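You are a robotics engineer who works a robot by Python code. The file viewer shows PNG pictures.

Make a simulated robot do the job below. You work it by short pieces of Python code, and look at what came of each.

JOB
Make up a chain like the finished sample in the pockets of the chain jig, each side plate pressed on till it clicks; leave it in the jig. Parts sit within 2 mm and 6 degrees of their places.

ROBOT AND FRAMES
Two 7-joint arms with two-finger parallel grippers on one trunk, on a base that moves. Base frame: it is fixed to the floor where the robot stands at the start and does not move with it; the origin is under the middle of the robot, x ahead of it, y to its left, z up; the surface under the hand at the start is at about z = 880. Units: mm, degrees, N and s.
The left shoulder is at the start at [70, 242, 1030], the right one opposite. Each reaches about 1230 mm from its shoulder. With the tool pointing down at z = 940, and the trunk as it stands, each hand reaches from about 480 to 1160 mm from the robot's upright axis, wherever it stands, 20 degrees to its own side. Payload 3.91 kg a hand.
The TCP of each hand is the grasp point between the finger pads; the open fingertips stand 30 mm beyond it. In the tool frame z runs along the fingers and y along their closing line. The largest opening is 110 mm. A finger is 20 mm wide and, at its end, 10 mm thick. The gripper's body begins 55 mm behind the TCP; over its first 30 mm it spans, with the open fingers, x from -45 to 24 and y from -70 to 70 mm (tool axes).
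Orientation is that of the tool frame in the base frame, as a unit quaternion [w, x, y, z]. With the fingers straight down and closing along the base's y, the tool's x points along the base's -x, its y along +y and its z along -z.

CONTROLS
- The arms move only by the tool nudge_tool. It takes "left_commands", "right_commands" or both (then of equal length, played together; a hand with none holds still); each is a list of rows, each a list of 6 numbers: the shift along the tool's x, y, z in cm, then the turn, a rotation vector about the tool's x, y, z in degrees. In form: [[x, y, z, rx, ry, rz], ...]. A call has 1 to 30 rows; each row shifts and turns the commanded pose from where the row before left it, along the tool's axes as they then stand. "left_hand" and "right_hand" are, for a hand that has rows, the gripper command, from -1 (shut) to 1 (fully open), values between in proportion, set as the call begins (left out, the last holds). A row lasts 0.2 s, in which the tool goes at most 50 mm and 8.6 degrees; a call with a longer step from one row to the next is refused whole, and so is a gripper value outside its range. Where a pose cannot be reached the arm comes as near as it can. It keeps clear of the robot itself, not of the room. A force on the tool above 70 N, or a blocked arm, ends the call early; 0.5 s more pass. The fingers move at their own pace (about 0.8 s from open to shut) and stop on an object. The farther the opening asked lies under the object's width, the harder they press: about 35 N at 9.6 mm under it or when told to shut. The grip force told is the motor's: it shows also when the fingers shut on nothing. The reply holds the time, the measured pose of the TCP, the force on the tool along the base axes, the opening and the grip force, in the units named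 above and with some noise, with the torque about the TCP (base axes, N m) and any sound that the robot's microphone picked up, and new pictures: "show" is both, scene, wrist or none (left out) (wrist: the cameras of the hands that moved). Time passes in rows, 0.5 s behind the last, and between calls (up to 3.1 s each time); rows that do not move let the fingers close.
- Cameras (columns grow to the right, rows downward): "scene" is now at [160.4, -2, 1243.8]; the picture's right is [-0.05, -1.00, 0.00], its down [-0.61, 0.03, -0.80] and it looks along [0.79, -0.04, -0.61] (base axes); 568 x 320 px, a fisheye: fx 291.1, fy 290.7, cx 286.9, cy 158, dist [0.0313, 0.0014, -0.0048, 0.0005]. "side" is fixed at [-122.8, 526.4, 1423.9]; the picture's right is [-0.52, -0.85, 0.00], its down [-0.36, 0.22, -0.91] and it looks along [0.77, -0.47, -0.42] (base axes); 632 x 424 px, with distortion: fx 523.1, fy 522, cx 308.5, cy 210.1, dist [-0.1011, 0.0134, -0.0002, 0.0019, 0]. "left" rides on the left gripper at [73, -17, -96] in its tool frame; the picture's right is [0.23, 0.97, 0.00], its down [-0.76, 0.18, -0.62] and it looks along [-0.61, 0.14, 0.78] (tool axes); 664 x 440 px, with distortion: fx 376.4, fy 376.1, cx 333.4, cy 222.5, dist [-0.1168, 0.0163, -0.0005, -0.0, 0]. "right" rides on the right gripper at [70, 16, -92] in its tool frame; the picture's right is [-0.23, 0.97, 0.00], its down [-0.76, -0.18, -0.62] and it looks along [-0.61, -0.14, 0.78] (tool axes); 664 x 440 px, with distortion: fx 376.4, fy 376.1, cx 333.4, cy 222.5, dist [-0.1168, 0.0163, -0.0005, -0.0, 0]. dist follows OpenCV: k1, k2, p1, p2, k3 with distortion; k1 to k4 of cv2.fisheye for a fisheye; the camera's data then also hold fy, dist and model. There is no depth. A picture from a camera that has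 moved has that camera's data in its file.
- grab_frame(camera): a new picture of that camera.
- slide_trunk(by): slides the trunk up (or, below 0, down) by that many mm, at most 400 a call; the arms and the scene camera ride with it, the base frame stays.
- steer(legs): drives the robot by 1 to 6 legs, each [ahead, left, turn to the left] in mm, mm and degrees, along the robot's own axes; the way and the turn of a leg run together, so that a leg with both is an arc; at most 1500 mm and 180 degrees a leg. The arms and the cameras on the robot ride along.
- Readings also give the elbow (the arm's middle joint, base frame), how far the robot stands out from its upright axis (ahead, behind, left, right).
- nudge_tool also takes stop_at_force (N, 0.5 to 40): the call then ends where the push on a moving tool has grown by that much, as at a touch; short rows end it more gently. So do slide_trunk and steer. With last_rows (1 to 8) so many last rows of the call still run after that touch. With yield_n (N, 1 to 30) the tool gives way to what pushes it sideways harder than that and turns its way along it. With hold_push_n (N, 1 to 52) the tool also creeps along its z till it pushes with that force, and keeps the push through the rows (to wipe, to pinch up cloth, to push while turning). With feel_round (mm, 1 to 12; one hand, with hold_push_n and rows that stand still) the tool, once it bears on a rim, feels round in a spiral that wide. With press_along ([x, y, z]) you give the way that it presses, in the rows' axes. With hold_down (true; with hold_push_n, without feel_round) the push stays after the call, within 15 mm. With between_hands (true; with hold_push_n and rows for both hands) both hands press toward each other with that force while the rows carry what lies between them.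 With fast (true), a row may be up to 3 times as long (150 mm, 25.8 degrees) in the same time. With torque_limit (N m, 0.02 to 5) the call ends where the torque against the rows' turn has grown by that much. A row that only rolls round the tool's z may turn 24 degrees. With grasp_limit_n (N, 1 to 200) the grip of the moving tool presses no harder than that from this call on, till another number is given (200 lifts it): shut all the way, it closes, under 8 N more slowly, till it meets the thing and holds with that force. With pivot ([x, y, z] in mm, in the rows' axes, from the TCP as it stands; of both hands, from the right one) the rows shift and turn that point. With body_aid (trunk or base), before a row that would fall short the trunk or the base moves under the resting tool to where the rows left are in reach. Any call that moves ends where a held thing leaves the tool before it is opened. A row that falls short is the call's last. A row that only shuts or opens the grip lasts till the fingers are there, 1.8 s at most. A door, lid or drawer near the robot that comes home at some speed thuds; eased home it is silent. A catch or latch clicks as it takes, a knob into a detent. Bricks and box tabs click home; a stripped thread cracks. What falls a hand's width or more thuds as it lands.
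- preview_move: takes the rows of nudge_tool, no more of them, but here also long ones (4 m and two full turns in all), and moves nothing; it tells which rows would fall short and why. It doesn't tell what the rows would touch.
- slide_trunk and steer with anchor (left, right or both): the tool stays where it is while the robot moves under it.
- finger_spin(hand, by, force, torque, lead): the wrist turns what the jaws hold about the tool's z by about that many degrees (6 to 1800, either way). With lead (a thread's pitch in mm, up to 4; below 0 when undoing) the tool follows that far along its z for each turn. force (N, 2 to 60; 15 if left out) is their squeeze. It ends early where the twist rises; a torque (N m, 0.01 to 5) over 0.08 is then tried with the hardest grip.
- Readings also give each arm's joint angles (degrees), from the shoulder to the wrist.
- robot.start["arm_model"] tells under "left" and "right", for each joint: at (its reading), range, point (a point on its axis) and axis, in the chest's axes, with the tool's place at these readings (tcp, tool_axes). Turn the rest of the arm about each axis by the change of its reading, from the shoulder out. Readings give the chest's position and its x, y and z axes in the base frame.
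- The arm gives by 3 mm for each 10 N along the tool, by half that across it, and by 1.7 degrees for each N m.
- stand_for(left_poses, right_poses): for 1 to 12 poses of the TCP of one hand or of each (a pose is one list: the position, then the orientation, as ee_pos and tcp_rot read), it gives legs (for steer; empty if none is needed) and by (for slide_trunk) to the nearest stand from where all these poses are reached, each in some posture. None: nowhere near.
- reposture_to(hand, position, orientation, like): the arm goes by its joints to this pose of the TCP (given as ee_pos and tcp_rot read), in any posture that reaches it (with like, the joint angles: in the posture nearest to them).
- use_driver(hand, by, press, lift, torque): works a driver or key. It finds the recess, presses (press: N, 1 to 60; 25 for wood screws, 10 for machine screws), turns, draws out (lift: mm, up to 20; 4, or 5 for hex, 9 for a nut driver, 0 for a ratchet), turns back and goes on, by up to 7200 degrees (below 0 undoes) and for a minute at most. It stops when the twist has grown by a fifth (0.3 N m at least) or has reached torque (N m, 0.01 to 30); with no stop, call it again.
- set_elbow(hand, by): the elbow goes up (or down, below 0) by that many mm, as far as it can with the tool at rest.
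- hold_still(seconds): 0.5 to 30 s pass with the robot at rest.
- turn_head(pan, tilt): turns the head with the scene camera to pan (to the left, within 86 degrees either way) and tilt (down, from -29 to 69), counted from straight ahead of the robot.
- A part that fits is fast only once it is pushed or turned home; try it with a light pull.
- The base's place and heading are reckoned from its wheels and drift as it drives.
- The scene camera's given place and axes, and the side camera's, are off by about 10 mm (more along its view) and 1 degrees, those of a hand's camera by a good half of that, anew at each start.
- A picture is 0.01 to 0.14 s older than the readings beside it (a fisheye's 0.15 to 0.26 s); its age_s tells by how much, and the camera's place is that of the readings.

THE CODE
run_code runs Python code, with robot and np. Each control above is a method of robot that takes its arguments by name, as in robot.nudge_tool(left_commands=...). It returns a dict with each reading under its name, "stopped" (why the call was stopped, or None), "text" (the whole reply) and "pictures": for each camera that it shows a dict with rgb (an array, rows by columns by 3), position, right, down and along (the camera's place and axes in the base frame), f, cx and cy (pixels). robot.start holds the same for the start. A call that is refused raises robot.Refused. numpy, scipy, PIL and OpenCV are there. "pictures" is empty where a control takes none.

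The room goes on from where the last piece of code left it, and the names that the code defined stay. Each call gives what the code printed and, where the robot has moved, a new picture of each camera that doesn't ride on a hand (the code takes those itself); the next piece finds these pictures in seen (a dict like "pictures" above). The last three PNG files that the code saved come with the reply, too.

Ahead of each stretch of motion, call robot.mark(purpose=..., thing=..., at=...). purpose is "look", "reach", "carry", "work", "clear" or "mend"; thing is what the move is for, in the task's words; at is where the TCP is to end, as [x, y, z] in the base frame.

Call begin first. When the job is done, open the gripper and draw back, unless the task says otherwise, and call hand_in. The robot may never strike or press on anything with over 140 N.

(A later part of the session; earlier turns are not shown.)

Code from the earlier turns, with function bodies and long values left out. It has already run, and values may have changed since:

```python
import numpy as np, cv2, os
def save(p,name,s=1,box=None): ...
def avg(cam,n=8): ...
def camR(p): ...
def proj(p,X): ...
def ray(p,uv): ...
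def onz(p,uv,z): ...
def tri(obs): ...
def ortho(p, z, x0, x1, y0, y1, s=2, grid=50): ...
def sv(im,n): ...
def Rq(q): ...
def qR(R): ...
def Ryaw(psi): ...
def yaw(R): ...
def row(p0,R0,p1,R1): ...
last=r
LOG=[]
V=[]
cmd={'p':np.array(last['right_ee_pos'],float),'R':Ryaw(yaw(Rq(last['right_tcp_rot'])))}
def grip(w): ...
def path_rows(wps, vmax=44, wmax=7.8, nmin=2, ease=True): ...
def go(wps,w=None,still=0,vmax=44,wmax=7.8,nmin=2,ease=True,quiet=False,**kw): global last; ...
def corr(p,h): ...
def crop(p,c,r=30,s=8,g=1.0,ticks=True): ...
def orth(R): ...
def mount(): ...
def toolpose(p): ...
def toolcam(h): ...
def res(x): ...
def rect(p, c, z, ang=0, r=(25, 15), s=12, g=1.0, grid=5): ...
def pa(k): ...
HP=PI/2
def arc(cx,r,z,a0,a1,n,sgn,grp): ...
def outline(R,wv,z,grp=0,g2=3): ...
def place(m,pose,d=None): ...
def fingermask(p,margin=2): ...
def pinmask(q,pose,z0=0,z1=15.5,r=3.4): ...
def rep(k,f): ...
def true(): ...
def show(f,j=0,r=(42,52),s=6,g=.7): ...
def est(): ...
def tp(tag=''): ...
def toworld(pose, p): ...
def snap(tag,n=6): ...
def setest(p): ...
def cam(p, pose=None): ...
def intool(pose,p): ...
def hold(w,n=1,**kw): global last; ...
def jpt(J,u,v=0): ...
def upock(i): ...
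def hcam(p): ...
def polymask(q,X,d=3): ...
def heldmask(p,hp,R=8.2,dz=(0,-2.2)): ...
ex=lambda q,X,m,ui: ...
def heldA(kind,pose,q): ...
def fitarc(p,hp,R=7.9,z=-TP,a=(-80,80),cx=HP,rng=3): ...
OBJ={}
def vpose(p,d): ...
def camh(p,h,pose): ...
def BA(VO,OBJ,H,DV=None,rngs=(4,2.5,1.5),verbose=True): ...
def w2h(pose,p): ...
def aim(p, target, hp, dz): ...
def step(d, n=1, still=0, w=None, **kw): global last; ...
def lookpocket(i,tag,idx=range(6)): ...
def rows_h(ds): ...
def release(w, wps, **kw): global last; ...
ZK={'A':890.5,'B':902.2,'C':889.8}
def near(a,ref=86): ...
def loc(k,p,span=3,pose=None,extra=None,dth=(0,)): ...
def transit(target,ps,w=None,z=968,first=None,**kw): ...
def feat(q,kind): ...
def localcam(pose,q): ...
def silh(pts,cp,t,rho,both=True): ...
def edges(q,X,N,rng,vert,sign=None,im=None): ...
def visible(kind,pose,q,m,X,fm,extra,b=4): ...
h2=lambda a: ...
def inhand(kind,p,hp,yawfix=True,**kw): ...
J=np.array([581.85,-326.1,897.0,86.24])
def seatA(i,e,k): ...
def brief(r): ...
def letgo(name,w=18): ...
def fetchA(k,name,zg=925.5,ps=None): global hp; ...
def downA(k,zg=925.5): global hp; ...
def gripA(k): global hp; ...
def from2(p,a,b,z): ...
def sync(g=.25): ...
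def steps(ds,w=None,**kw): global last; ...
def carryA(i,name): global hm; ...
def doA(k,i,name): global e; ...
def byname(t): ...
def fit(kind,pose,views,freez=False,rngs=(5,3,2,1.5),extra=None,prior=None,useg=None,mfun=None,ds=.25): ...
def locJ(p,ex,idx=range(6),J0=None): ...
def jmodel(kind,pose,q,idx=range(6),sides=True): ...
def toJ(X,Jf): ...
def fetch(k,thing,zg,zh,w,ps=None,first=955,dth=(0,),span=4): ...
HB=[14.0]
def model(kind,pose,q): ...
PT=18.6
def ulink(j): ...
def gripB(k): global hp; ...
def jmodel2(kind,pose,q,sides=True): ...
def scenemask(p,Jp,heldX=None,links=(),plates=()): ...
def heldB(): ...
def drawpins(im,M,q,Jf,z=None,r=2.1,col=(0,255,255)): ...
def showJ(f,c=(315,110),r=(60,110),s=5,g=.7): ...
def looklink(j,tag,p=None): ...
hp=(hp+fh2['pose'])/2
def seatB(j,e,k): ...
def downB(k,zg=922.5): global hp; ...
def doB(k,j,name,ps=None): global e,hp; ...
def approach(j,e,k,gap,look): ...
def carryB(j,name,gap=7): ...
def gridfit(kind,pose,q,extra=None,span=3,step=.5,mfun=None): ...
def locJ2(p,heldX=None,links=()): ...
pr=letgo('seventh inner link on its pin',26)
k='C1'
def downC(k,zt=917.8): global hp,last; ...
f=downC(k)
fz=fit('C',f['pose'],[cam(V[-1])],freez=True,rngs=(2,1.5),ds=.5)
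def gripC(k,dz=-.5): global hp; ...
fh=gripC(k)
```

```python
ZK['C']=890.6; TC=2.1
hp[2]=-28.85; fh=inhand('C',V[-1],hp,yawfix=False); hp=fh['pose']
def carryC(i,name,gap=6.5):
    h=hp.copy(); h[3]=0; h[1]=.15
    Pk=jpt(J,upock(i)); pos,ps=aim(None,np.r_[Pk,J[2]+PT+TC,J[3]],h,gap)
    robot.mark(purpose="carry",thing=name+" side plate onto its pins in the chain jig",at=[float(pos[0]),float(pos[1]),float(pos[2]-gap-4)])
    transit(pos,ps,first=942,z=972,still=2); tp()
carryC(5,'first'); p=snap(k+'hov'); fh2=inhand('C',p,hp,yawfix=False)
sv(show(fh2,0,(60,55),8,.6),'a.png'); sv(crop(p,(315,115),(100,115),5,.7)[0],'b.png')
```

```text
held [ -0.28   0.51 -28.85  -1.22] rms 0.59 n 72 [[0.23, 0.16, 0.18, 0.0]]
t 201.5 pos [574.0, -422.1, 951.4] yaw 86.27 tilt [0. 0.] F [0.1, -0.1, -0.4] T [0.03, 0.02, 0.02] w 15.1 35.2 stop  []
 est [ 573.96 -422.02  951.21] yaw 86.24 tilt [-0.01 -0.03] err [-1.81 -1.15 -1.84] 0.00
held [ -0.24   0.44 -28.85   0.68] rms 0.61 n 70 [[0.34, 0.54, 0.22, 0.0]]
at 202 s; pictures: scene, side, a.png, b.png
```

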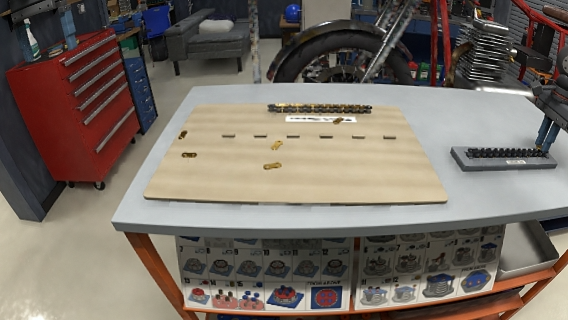

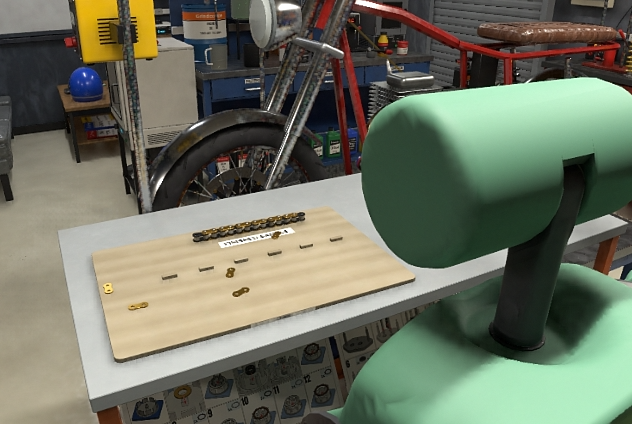

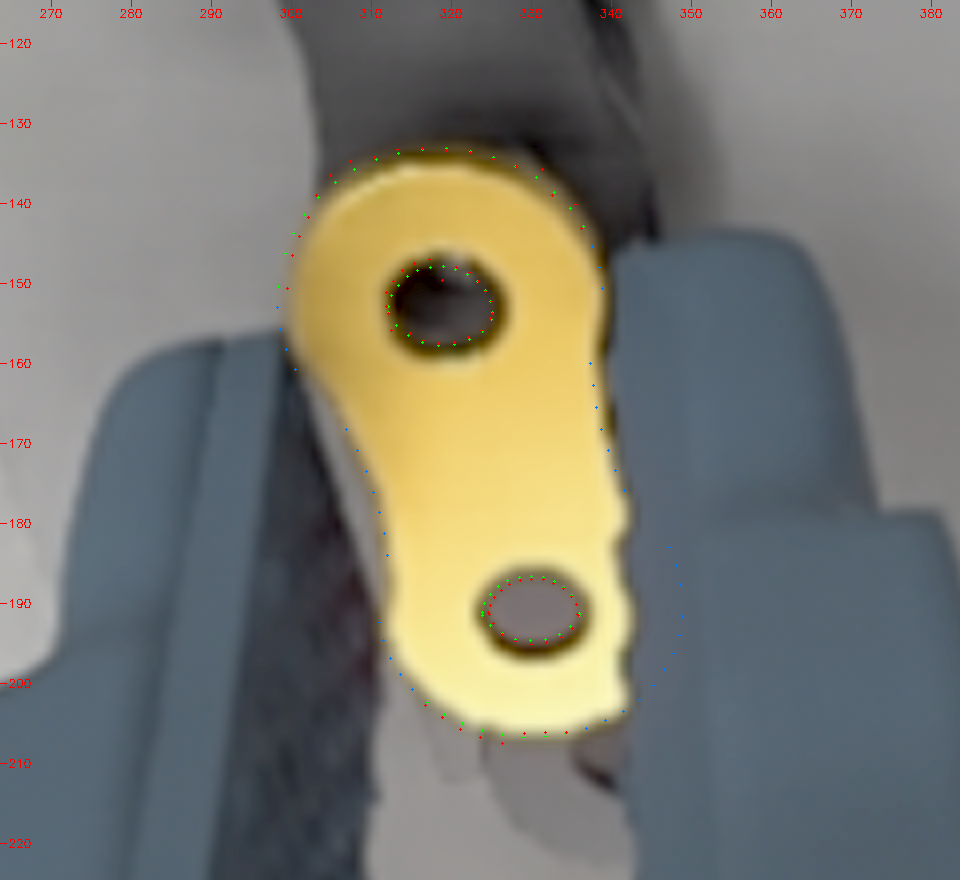

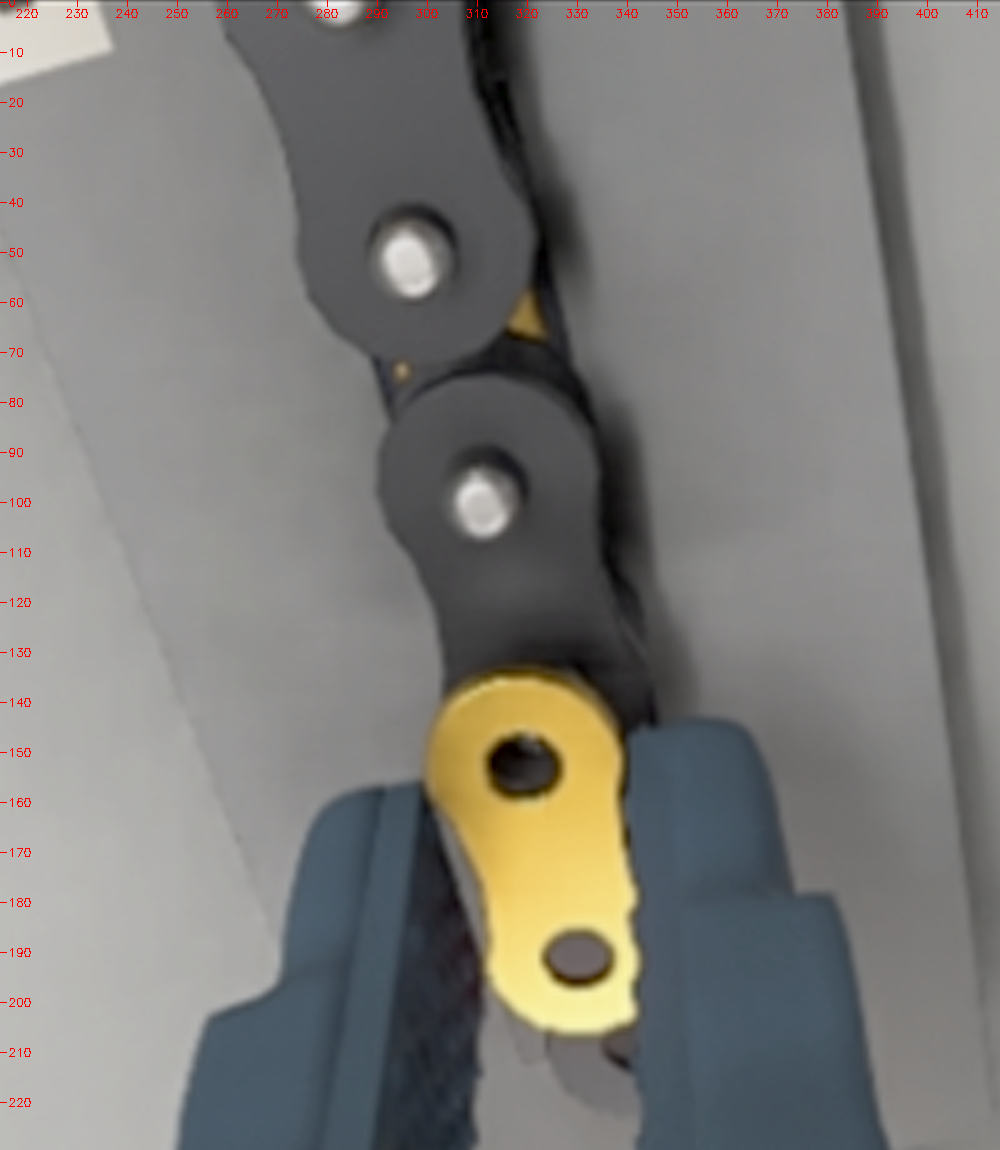

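```python
def cmodel(kind,pose,q):
    o=[]
    for cx in (HP,-HP): o+=[list(v)+[0,-1] for v in arc(cx,3.15,-.15,0,360,28,-1,1)]
    o+=[list(v)+[0,-1] for v in outline(7.7,6.05,-.15)]
    return np.array(o)
def inhandC(p,hp,freez=False):
    f=fit('J',hp,[hcam(p)],rngs=(2.5,2,1.5),mfun=cmodel,ds=np.array([.3,.3,.3,.3]),freez=freez); rep('held',f); return f
f1=inhandC(p,hp); f1z=inhandC(p,f1['pose'],True)
def jmodel3(kind,pose,q,sides=True):
    o=[]; cp=localcam(pose,q)
    for i in range(6):
        for cx in (HP,-HP):
            u=upock(i)+cx
            if not(5<cp[0]-u<125): continue
            a=np.degrees(np.arctan2(cp[1],cp[0]-u))
            o+=[list(v)+[0,-1] for v in arc(u,2.05,PT,a+65,a+295,16,1,0)]
    if sides: o+=jmodel(kind,pose,q,[]).tolist()
    return np.array(o)
def locJ3(p,heldX=None,extraX=None):
    q=cam(p); mk=polymask(hcam(p),heldX,3) if heldX is not None else np.zeros((440,664),np.uint8)
    exx=lambda q,X,m,ui: mk[ui[:,1],ui[:,0]]==0
    Jp=gridfit('J',J,q,exx,2.4,.4,mfun=jmodel3)
    Jp=fit('J',Jp,[q],extra=exx,rngs=(4,2.5),mfun=jmodel3,freez=.3,ds=np.array([.1,.04,.04,.04]))['pose']
    return fit('J',Jp,[q],extra=exx,rngs=(2,1.5,1.5),freez=True,mfun=jmodel3,ds=np.array([.1,.03,.03,.03]))
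def heldC(): return np.vstack([place(np.array(outline(8,8,z)),hp)[0] for z in (0,-TC)])
hb=np.vstack([place(np.array(outline(9,9,z)),[0,0,-20.3,0])[0] for z in (0,-HB[0])])
for tag,j in (('B1hov',6),('B2hov',5),('B3hov',4),('B4low2',3),('B5hov',2)):
    pp=byname(tag); a=locJ2(pp,hb,range(j+1,7))['pose']; b=locJ3(pp,hb); print(tag,toJ(jpt(b['pose'],ulink(j)),a).round(2)-[ulink(j),0],(b['pose']-a)[2:].round(2),b['D'].round(2))
def lookplate(i,tag,p=None):
    p=snap(tag) if p is None else p; f=locJ3(p,heldC()); rep('J',f); Jf=f['pose']
    tg=w2h(np.r_[jpt(Jf,upock(i)),Jf[2]+HB[0]+TC,Jf[3]],p); print('seat - held',(tg-hp).round(2)); return p,tg-hp,f
hp=f1['pose']; p,e,f=lookplate(5,'',p)
sv(np.hstack([show(f1,0,(40,55),8,.8),showJ(f,(310,90),(70,88),5)]),'a.png')
```

```text
held [ -0.15   0.18 -28.85   0.17] rms 0.26 n 82 [[0.26, 0.11, -0.0, 0.14]]
held [  0.08   0.13 -28.46   0.1 ] rms 0.26 n 79 [[0.21, 0.13, 0.0, 0.08]]
B1hov [[-0.21 -0.01]] [ 0.09 -0.1 ] [[-0.1  -0.   -0.01  0.01]]
B2hov [[-0.31 -0.03]] [-0.14 -0.05] [[-0.12  0.   -0.    0.02]]
B3hov [[-0.06 -0.02]] [ 0.2 -0. ] [[-0.08  0.   -0.01 -0.01]]
B4low2 [[-0.04  0.  ]] [ 0.01 -0.05] [[-0.05 -0.    0.    0.  ]]
B5hov [[-0.33  0.01]] [-0.16  0.05] [[-0.04  0.    0.01  0.  ]]
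J [ 581.38 -326.78  897.01   86.19] rms 0.37 n 93 [[0.11, -0.0, -0.0, -0.0]]
seat - held [ 0.45 -1.25 -9.44 -0.23]
at 202 s; pictures: a.png
```

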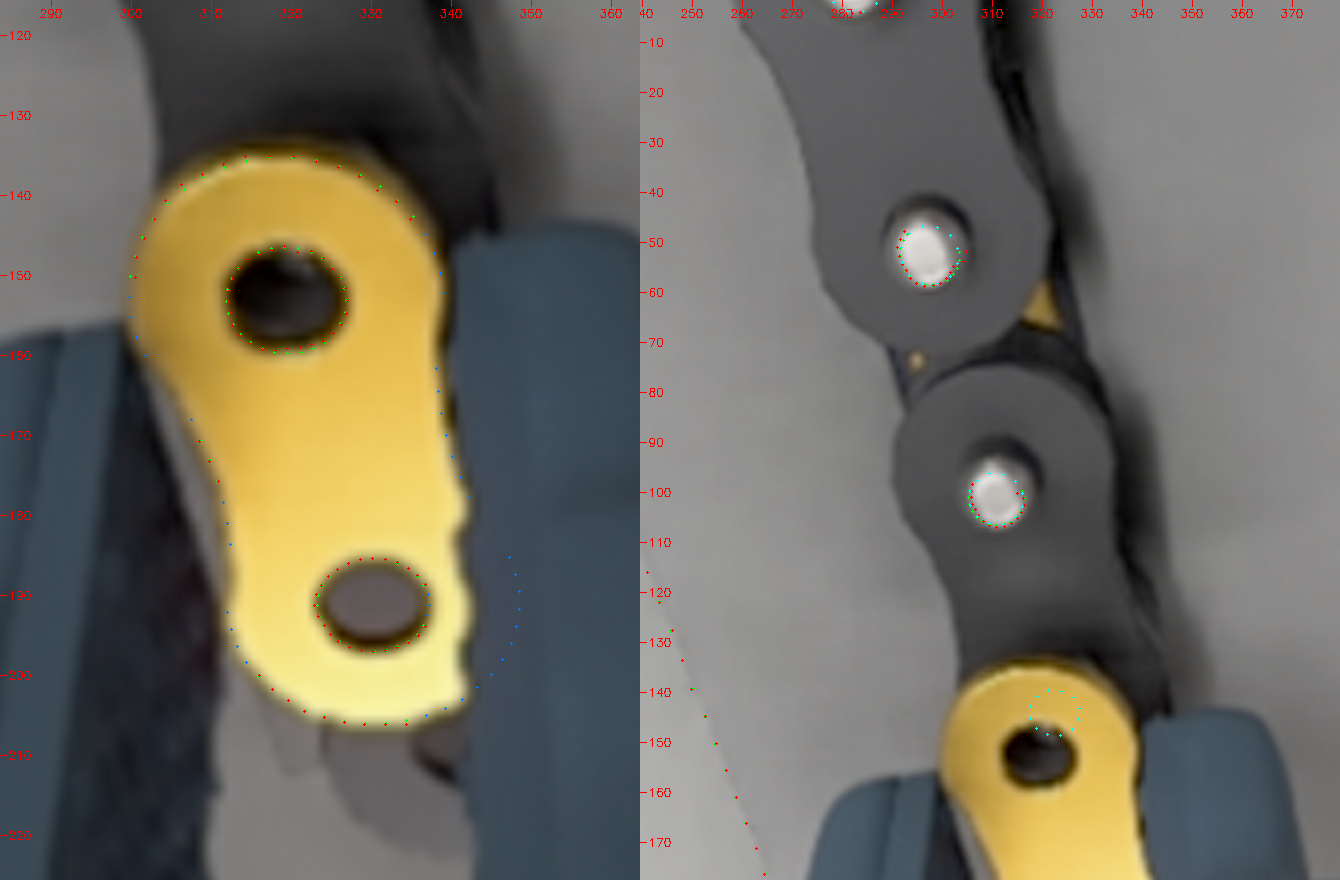

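```python
p,e,f=approach(5,e,k,6.2,lookplate)
im0=showJ(f,(320,150),(45,70),7)
rest=e[2]-.5+2.2
steps([(e[0]*.75,e[1]*.75,-.3),(0,0,-.9),(0,0,-1)]+[(0,0,rest/5)]*5,stop_at_force=6)
p,e,f=lookplate(5,k+'on'); fh=inhandC(p,hp)
sv(np.hstack([im0,showJ(f,(320,150),(45,70),7)]),'a.png'); print(last['text'])
```

```text
t 202.2 pos [575.9, -420.6, 948.3] yaw 86.35 tilt [0. 0.] F [-0.2, -0.3, -0.3] T [0.06, 0.02, -0.05] w 15.1 34.6 stop  []
J [ 582.56 -325.94  897.26   86.24] rms 0.40 n 98 [[0.07, -0.0, -0.0, -0.0]]
seat - held [ 0.04 -0.12 -6.42 -0.26]
t 204.1 pos [575.1, -422.9, 942.7] yaw 86.35 tilt [ 0.08 -0.08] F [-1.2, -1.1, 3.6] T [0.01, 0.07, 0.0] w 15.1 34.8 stop  ['heard: snap']
J [ 581.84 -326.83  897.09   86.24] rms 0.38 n 97 [[0.06, 0.0, -0.01, -0.0]]
seat - held [ 0.29 -0.26 -0.28 -0.26]
held [ -0.36   0.16 -28.85   0.86] rms 0.42 n 79 [[0.42, -0.14, 0.0, 0.16]]
time_s: 204.1
left_ee_pos: [648.4, 645.5, 1178.1]
left_tcp_rot: [-0.002, 0.002, 1.0, 0.0]
left_contact_force: [0.8, 0.4, 0.9]
left_wrist_torque: [0.0, -0.02, -0.01]
left_gripper_width: 109.9
left_gripper_force: 0.0
left_joint angles: [115.0, 65.6, -82.9, 106.0, 109.5, -115.1, 45.4]
left_elbow: [303.4, 941.9, 1145.6]
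right_ee_pos: [575.1, -422.9, 942.7]
right_tcp_rot: [0.001, 0.729, 0.684, 0.0]
right_contact_force: [-1.2, -1.1, 3.6]
right_wrist_torque: [0.01, 0.07, 0.0]
right_gripper_width: 15.1
right_gripper_force: 34.8
right_joint angles: [84.6, 90.6, -73.1, 111.5, -86.0, 100.4, -65.2]
right_elbow: [100.1, -559.9, 1044.0]
right joints allow a turn about the tool's z of: [230.0, -100.0]
trunk travel left (down, up): [-478.0, 462.0]
robot x, y, heading: [-2.3, 224.0, -0.1]
stands out: [714.0, 270.0, 805.0, 861.0]
chest position: [7.0, 220.6, 1033.1]
chest axes: [[1.0, -0.0034, -0.0062], [0.0034, 1.0, 0.0009], [0.0062, -0.0009, 1.0]]
head pan, tilt: [-2.9, 36.8]
heard: snap
at 204 s; pictures: scene, side, a.png
```

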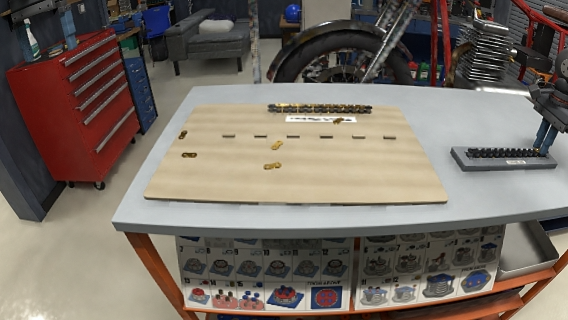

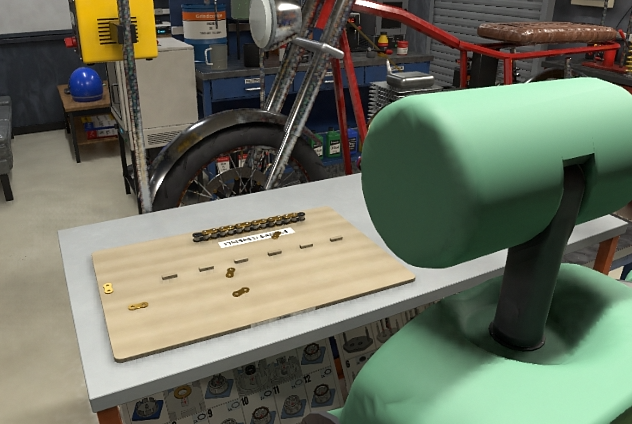

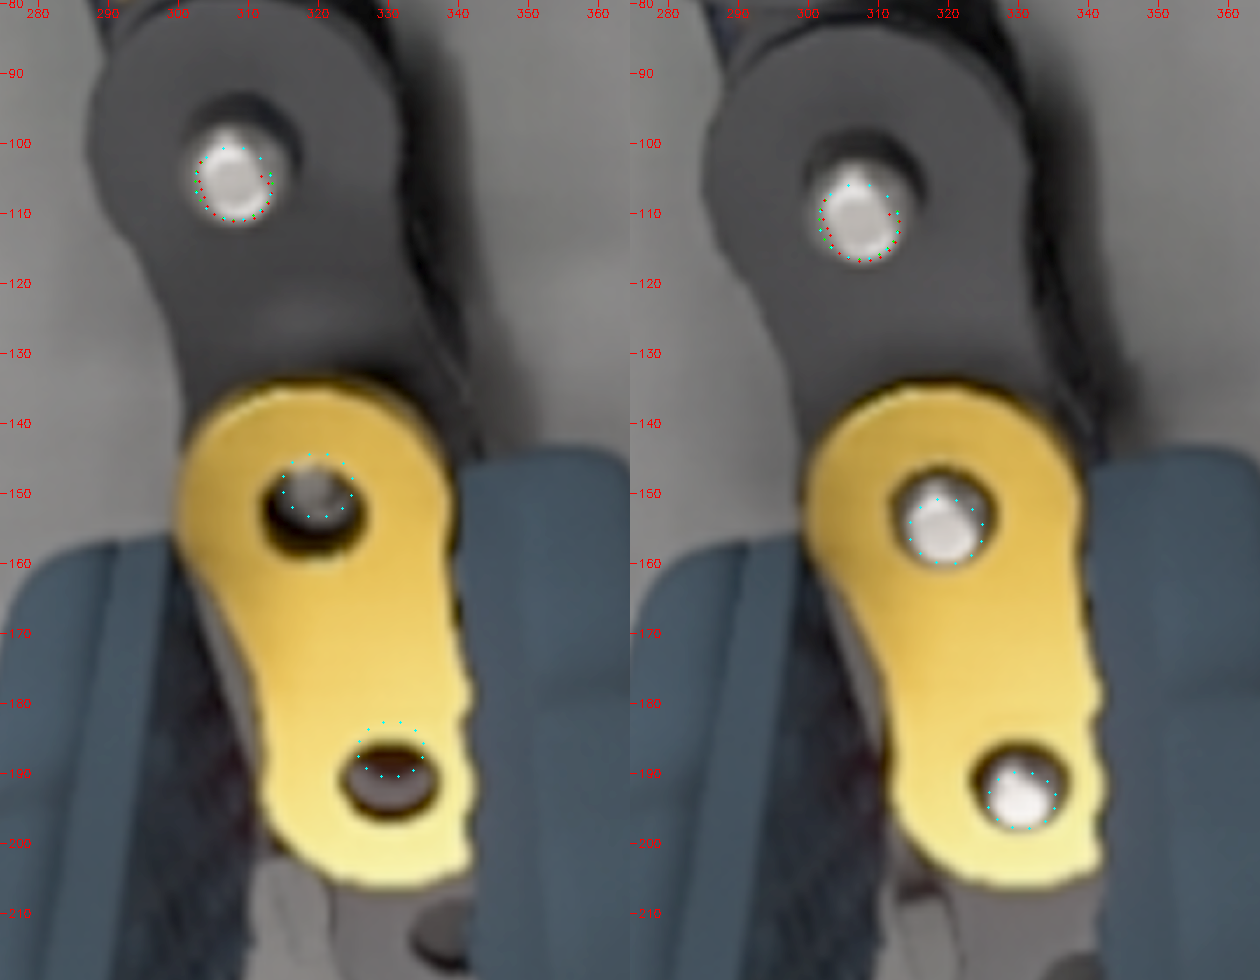

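```python
c=est()[0]; robot.mark(purpose="work",thing="press the first side plate home and try it with a light pull",at=[float(c[0]),float(c[1]),float(c[2])])
p_on=V[-1]
steps([(0,0,-1.5)]*3+[(0,0,0)]*2)
p,e,f=lookplate(5,k+'press'); fh=inhandC(p,hp)
sv(np.hstack([crop(p_on,(320,150),(45,70),7,.8)[0],crop(p,(320,150),(45,70),7,.8)[0]]),'a.png')
```

```text
t 205.2 pos [575.1, -422.8, 942.6] yaw 86.19 tilt [ 0.07 -0.25] F [0.0, -1.2, 12.1] T [-0.05, 0.02, -0.03] w 15.1 34.6 stop  []
J [ 581.87 -326.93  897.07   86.18] rms 0.38 n 98 [[0.03, -0.0, -0.0, -0.01]]
seat - held [ 0.18 -0.22 -0.19 -0.21]
held [ -0.36   0.16 -28.85   0.84] rms 0.42 n 79 [[0.43, -0.14, 0.0, 0.16]]
at 205 s; pictures: scene, side, a.png
```

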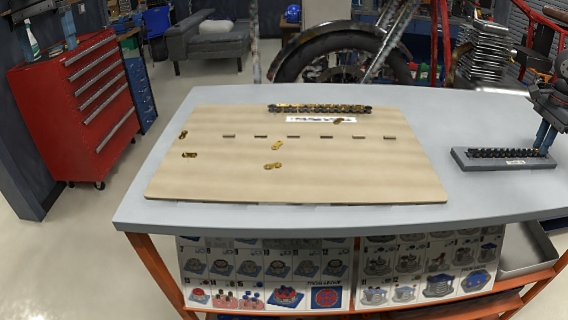

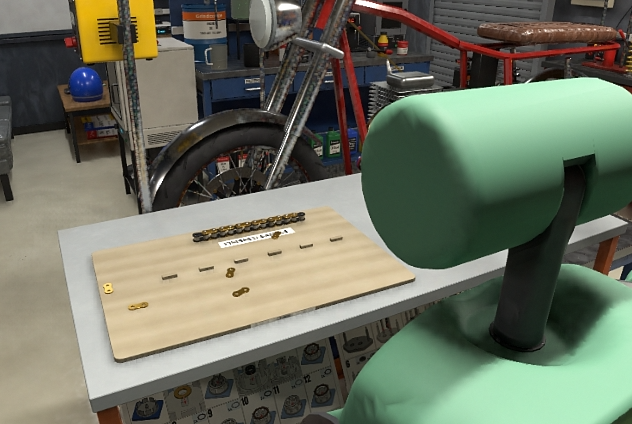

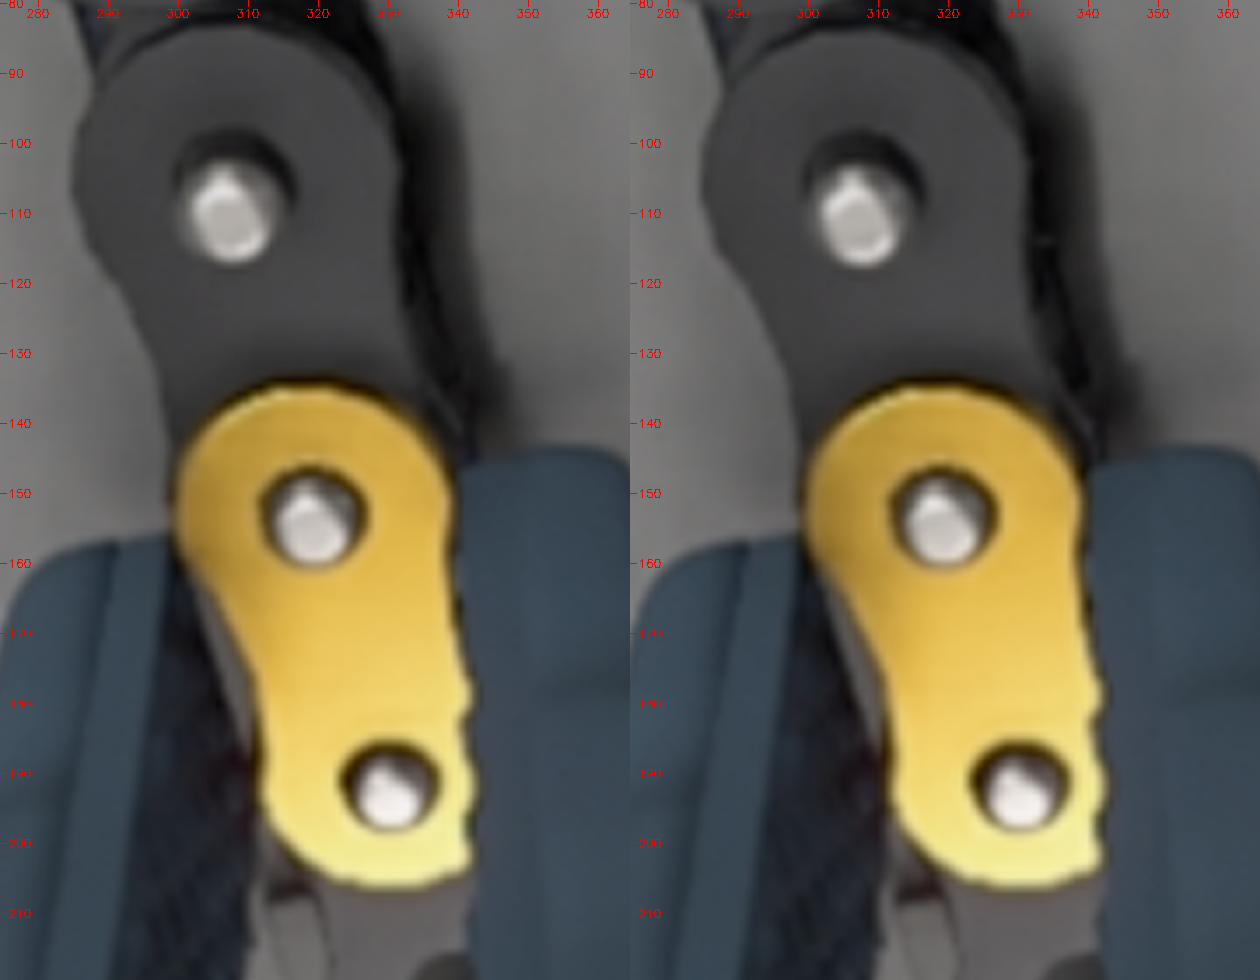

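```python
def pinshift(pa_,pb_,hp):
    # how far the pin tops moved against the held plate, in pixels
    out=[]
    for cx in (HP,-HP):
        c=proj(hcam(pa_),place(np.array([[cx,0,2.5,0,0,0]]),hp)[0])[0]; v=[]
        for p in (pa_,pb_):
            b=cv2.getRectSubPix(p['rgb'][...,2].astype(np.float32),(15,15),(float(c[0]),float(c[1]))); yy,xx=np.mgrid[-7:8,-7:8]
            w=np.maximum(b-.6*b.max(),0)*(xx**2+yy**2<=49); v.append([(w*xx).sum()/w.sum(),(w*yy).sum()/w.sum()])
        out.append(np.subtract(v[1],v[0]))
    return np.round(out,2)
p_press=V[-1]
steps([(0,0,2.5),(0,0,2.2),(0,0,1.3),(0,0,0),(0,0,0)])
p,e,f=lookplate(5,k+'pull'); print(pinshift(p_press,p,hp).tolist())
sv(np.hstack([crop(p_press,(320,150),(45,70),7,.8)[0],crop(p,(320,150),(45,70),7,.8)[0]]),'a.png')
```

```text
t 206.3 pos [575.3, -422.9, 942.7] yaw 86.35 tilt [-0.08 -0.08] F [-0.6, 0.0, -0.4] T [-0.02, -0.02, 0.0] w 15.1 34.9 stop  []
J [ 581.83 -326.9   897.13   86.22] rms 0.38 n 97 [[0.04, 0.0, -0.0, -0.01]]
seat - held [ 0.2  -0.07 -0.25 -0.28]
[[-0.03, 0.02], [0.01, -0.01]]
at 206 s; pictures: scene, side, a.png
```

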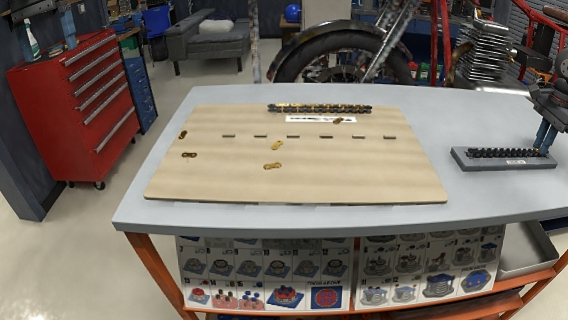

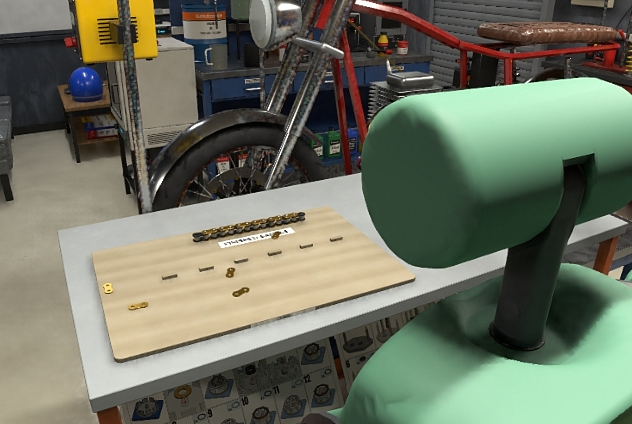

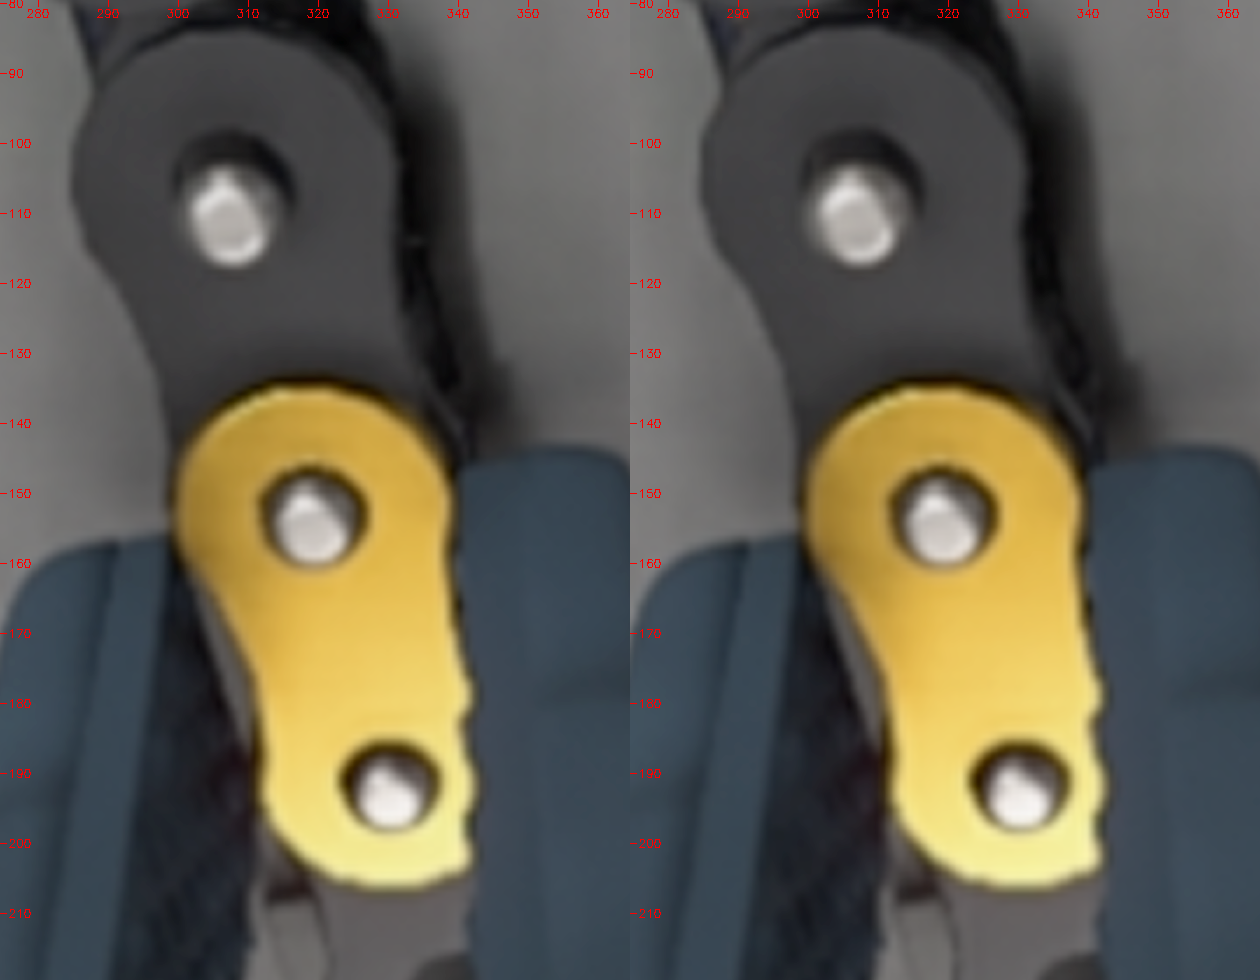

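```python
steps([(0,0,1.2),(0,0,0),(0,0,0)])
p,e,f=lookplate(5,k+'pull2'); print(pinshift(p_press,p,hp).tolist())
sv(np.hstack([crop(p_press,(320,150),(45,70),7,.8)[0],crop(p,(320,150),(45,70),7,.8)[0]]),'a.png')
```

```text
t 207.0 pos [575.8, -421.8, 943.6] yaw 86.35 tilt [0. 0.] F [-0.5, -0.1, -1.5] T [0.0, 0.02, -0.01] w 15.1 35.1 stop  []
J [ 581.87 -327.07  897.04   86.24] rms 0.40 n 98 [[0.08, 0.0, -0.0, -0.0]]
seat - held [ 0.1  -0.14 -1.57 -0.28]
[[-0.03, 0.06], [-0.03, -0.03]]
at 207 s; pictures: scene, side, a.png
```

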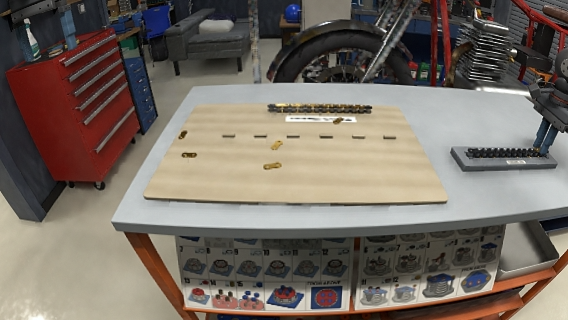

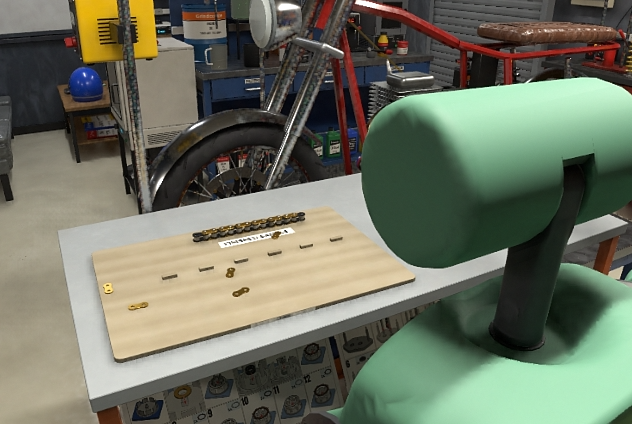

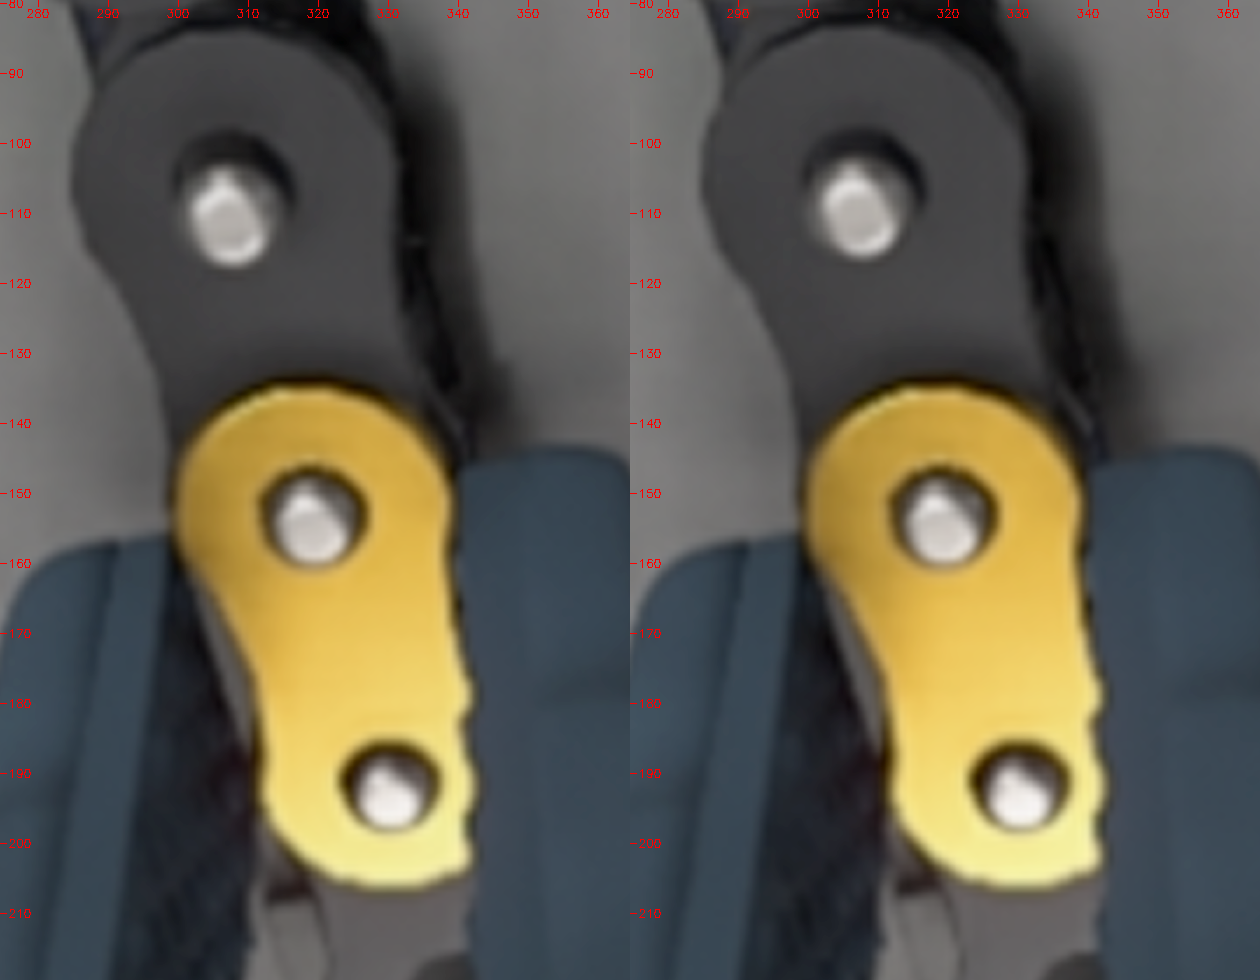

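```python
steps([(0,0,-1.2),(0,0,-.9),(0,0,0)])
p,e,f=lookplate(5,k+'back')
if e[2]>-.6:
    pr=letgo('first side plate, clicked on',25); sv(crop(pr,(320,160),(60,80),6,.7)[0],'c.png')
    k='C2'; f=fetch(k,'second side plate',919.4,934,25,first=962,dth=(-4,0,4))
    sv(show(f,0,(50,55),8,.6),'a.png'); save(V[-1],'b.png',2)
```

```text
t 207.7 pos [575.0, -420.9, 942.3] yaw 86.19 tilt [-0.01 -0.16] F [0.1, -1.6, 3.1] T [-0.07, 0.01, -0.02] w 15.1 34.7 stop  []
J [ 581.9  -326.2   897.63   86.14] rms 0.36 n 97 [[0.06, 0.0, 0.0, -0.0]]
seat - held [ 0.29 -0.05 -0.28 -0.26]
t 208.5 pos [575.7, -420.7, 941.4] yaw 86.35 tilt [-0.08  0.08] F [-0.8, 0.2, -0.8] T [-0.03, 0.0, 0.0] w 25.0 0.1 stop  []
t 212.6 pos [764.7, 59.0, 936.2] yaw 132.35 tilt [0.2  0.16] F [-0.3, -0.8, -0.9] T [-0.01, -0.02, 0.02] w 25.0 0.1 stop  []
 est [764.93  59.85 935.78] yaw 132.40 tilt [0.13 0.13] err [ 2.51 -0.85  1.78] -0.49
C2 [762.36  62.16 890.6  -47.79] rms 0.48 n 108 [[-0.13, 0.24, -0.08, -0.04]]
[  3.43   0.48 -45.18  -0.2 ]
at 213 s; pictures: scene, side, c.png, a.png, b.png
```

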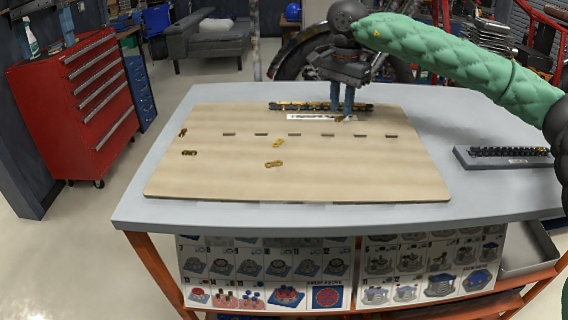

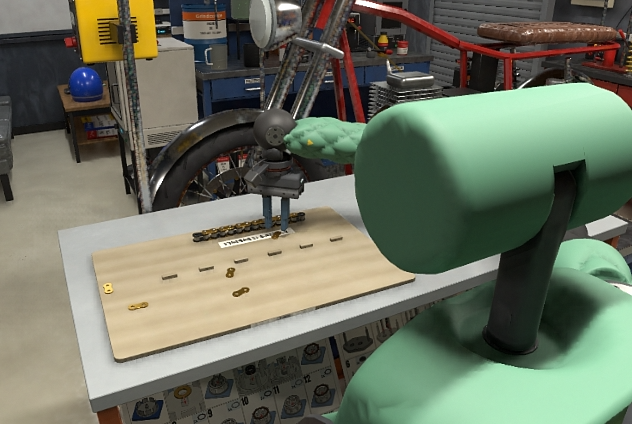

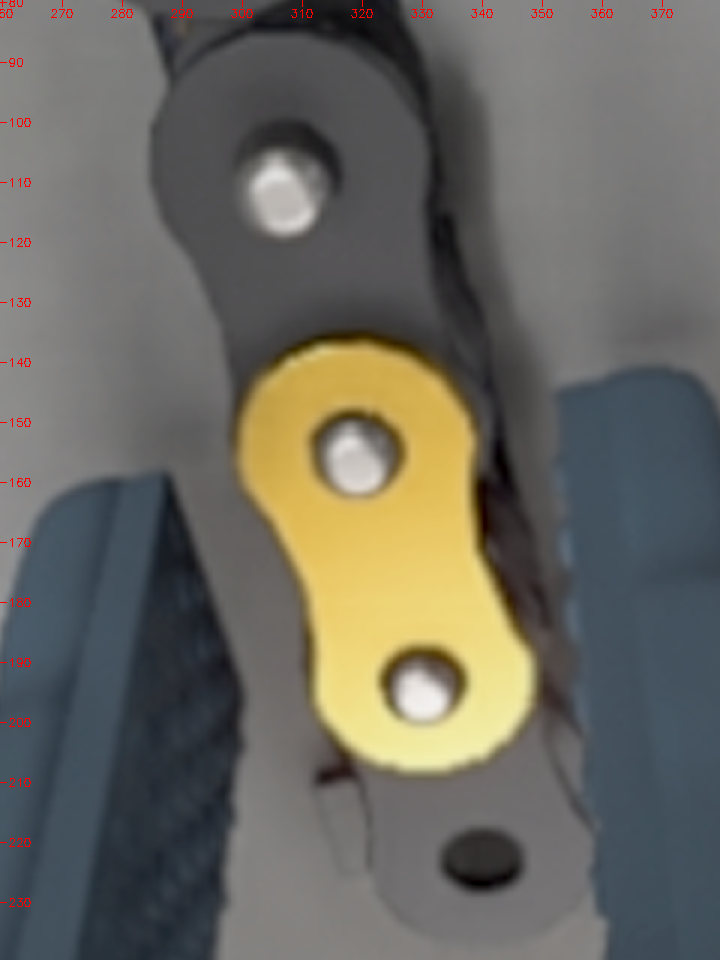

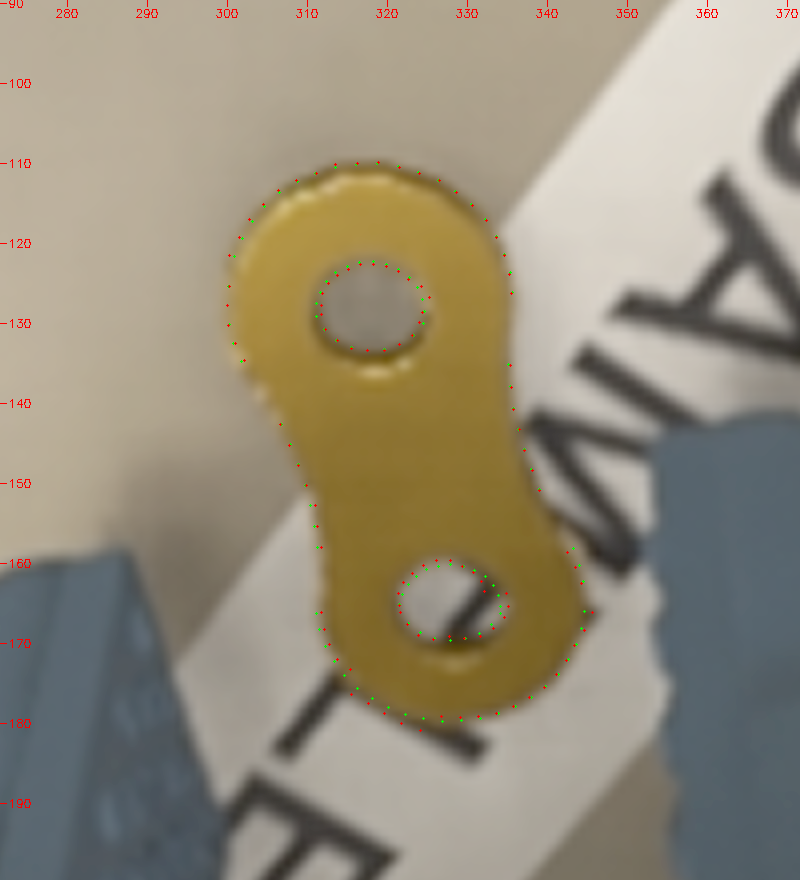

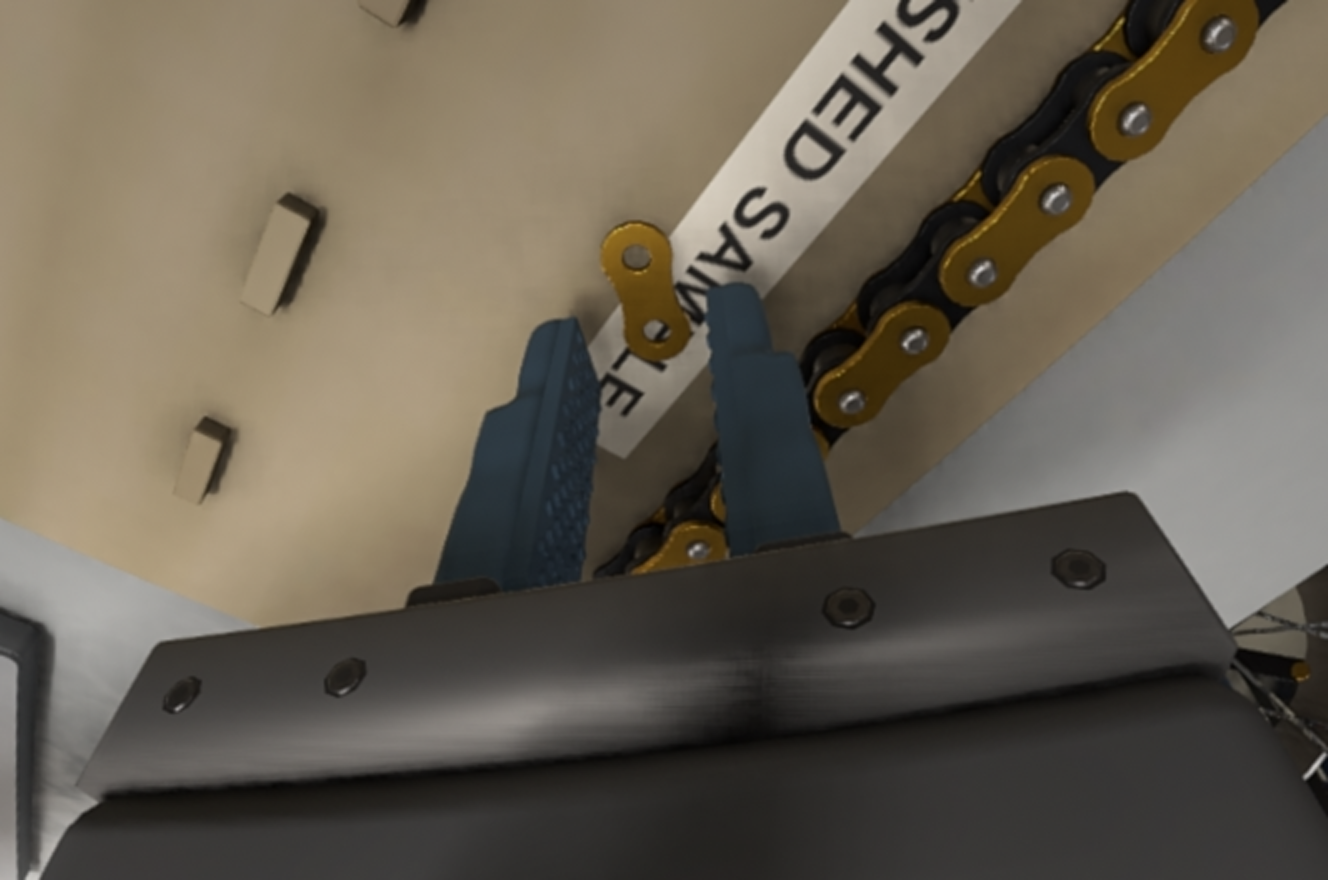

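```python
def gripC(k,dz=-.5):
    global hp
    steps([(0,0,dz),(0,0,0),(0,0,0)],w=0); p=snap(k+'grip'); print('est z',p['est'][0][2].round(2))
    hp[2]=-28.85; fh=inhand('C',p,hp,yawfix=True); hp=fh['pose']; return fh
def doC(k,i,name):
    global e,hp
    f=downC(k,918.6)
    if not(abs(hp[0])<1.8 and abs(hp[1])<2 and abs(hp[3])<3 and last['stopped']): sv(show(f,0,(50,60),8,.6),'b.png'); return False
    fh=gripC(k)
    if not(14<last['right_gripper_width']<16.2 and abs(hp[0])<2): sv(show(fh,0,(50,60),8,.6),'b.png'); return False
    carryC(i,name); p=snap(k+'hov'); h0=hp.copy(); h0[1]=.2; fh2=inhandC(p,h0); d=fh2['pose']-hp; hp=fh2['pose']
    p,e,fj=lookplate(i,'',p)
    sv(np.hstack([show(f,0,(35,70),5,.6),show(fh,0,(35,70),5,.6),show(fh2,0,(35,70),5,.8),showJ(fj,(310,80),(40,70),5)]),'b.png')
    return np.hypot(*d[:2])<.8 and abs(hp[3])<1.5 and fh2['rms']<.4 and np.hypot(*e[:2])<4 and fj['rms']<.5
print(doC(k,4,'second'))
```

```text
t 214.9 pos [761.7, 61.8, 918.5] yaw 131.84 tilt [0. 0.] F [0.5, 0.9, 1.5] T [0.01, 0.01, -0.01] w 25.0 0.0 stop stopped in row 9 (right hand): the force on the tool changed by as much as  []
est z 919.03
C2 [762.16  62.05 890.6  -47.32] rms 0.48 n 108 [[-0.07, 0.06, -0.08, -0.07]]
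[  0.02  -0.55 -28.43   0.76]
t 215.9 pos [761.6, 61.7, 918.5] yaw 131.84 tilt [0. 0.] F [0.3, -1.0, 1.5] T [0.03, 0.02, 0.0] w 15.5 34.9 stop  []
est z 918.99
held [ -0.2    0.18 -28.85   0.  ] rms 0.45 n 76 [[-0.03, 0.15, -0.1, -0.01]]
t 220.1 pos [578.2, -381.8, 950.2] yaw 86.03 tilt [-0.32  0.01] F [-0.2, -0.9, -0.5] T [-0.02, 0.0, 0.04] w 15.5 35.2 stop  []
 est [ 578.72 -382.47  950.2 ] yaw 86.02 tilt [-0.31  0.02] err [ 0.45  0.47 -2.85] -0.22
held [ -0.36   0.2  -28.85   0.4 ] rms 0.27 n 88 [[0.22, 0.12, 0.0, 0.12]]
J [ 581.56 -325.72  896.82   86.15] rms 0.44 n 104 [[0.01, 0.0, -0.01, -0.0]]
seat - held [ 0.02  0.57 -8.64 -0.26]
True
at 220 s; pictures: scene, side, b.png
```

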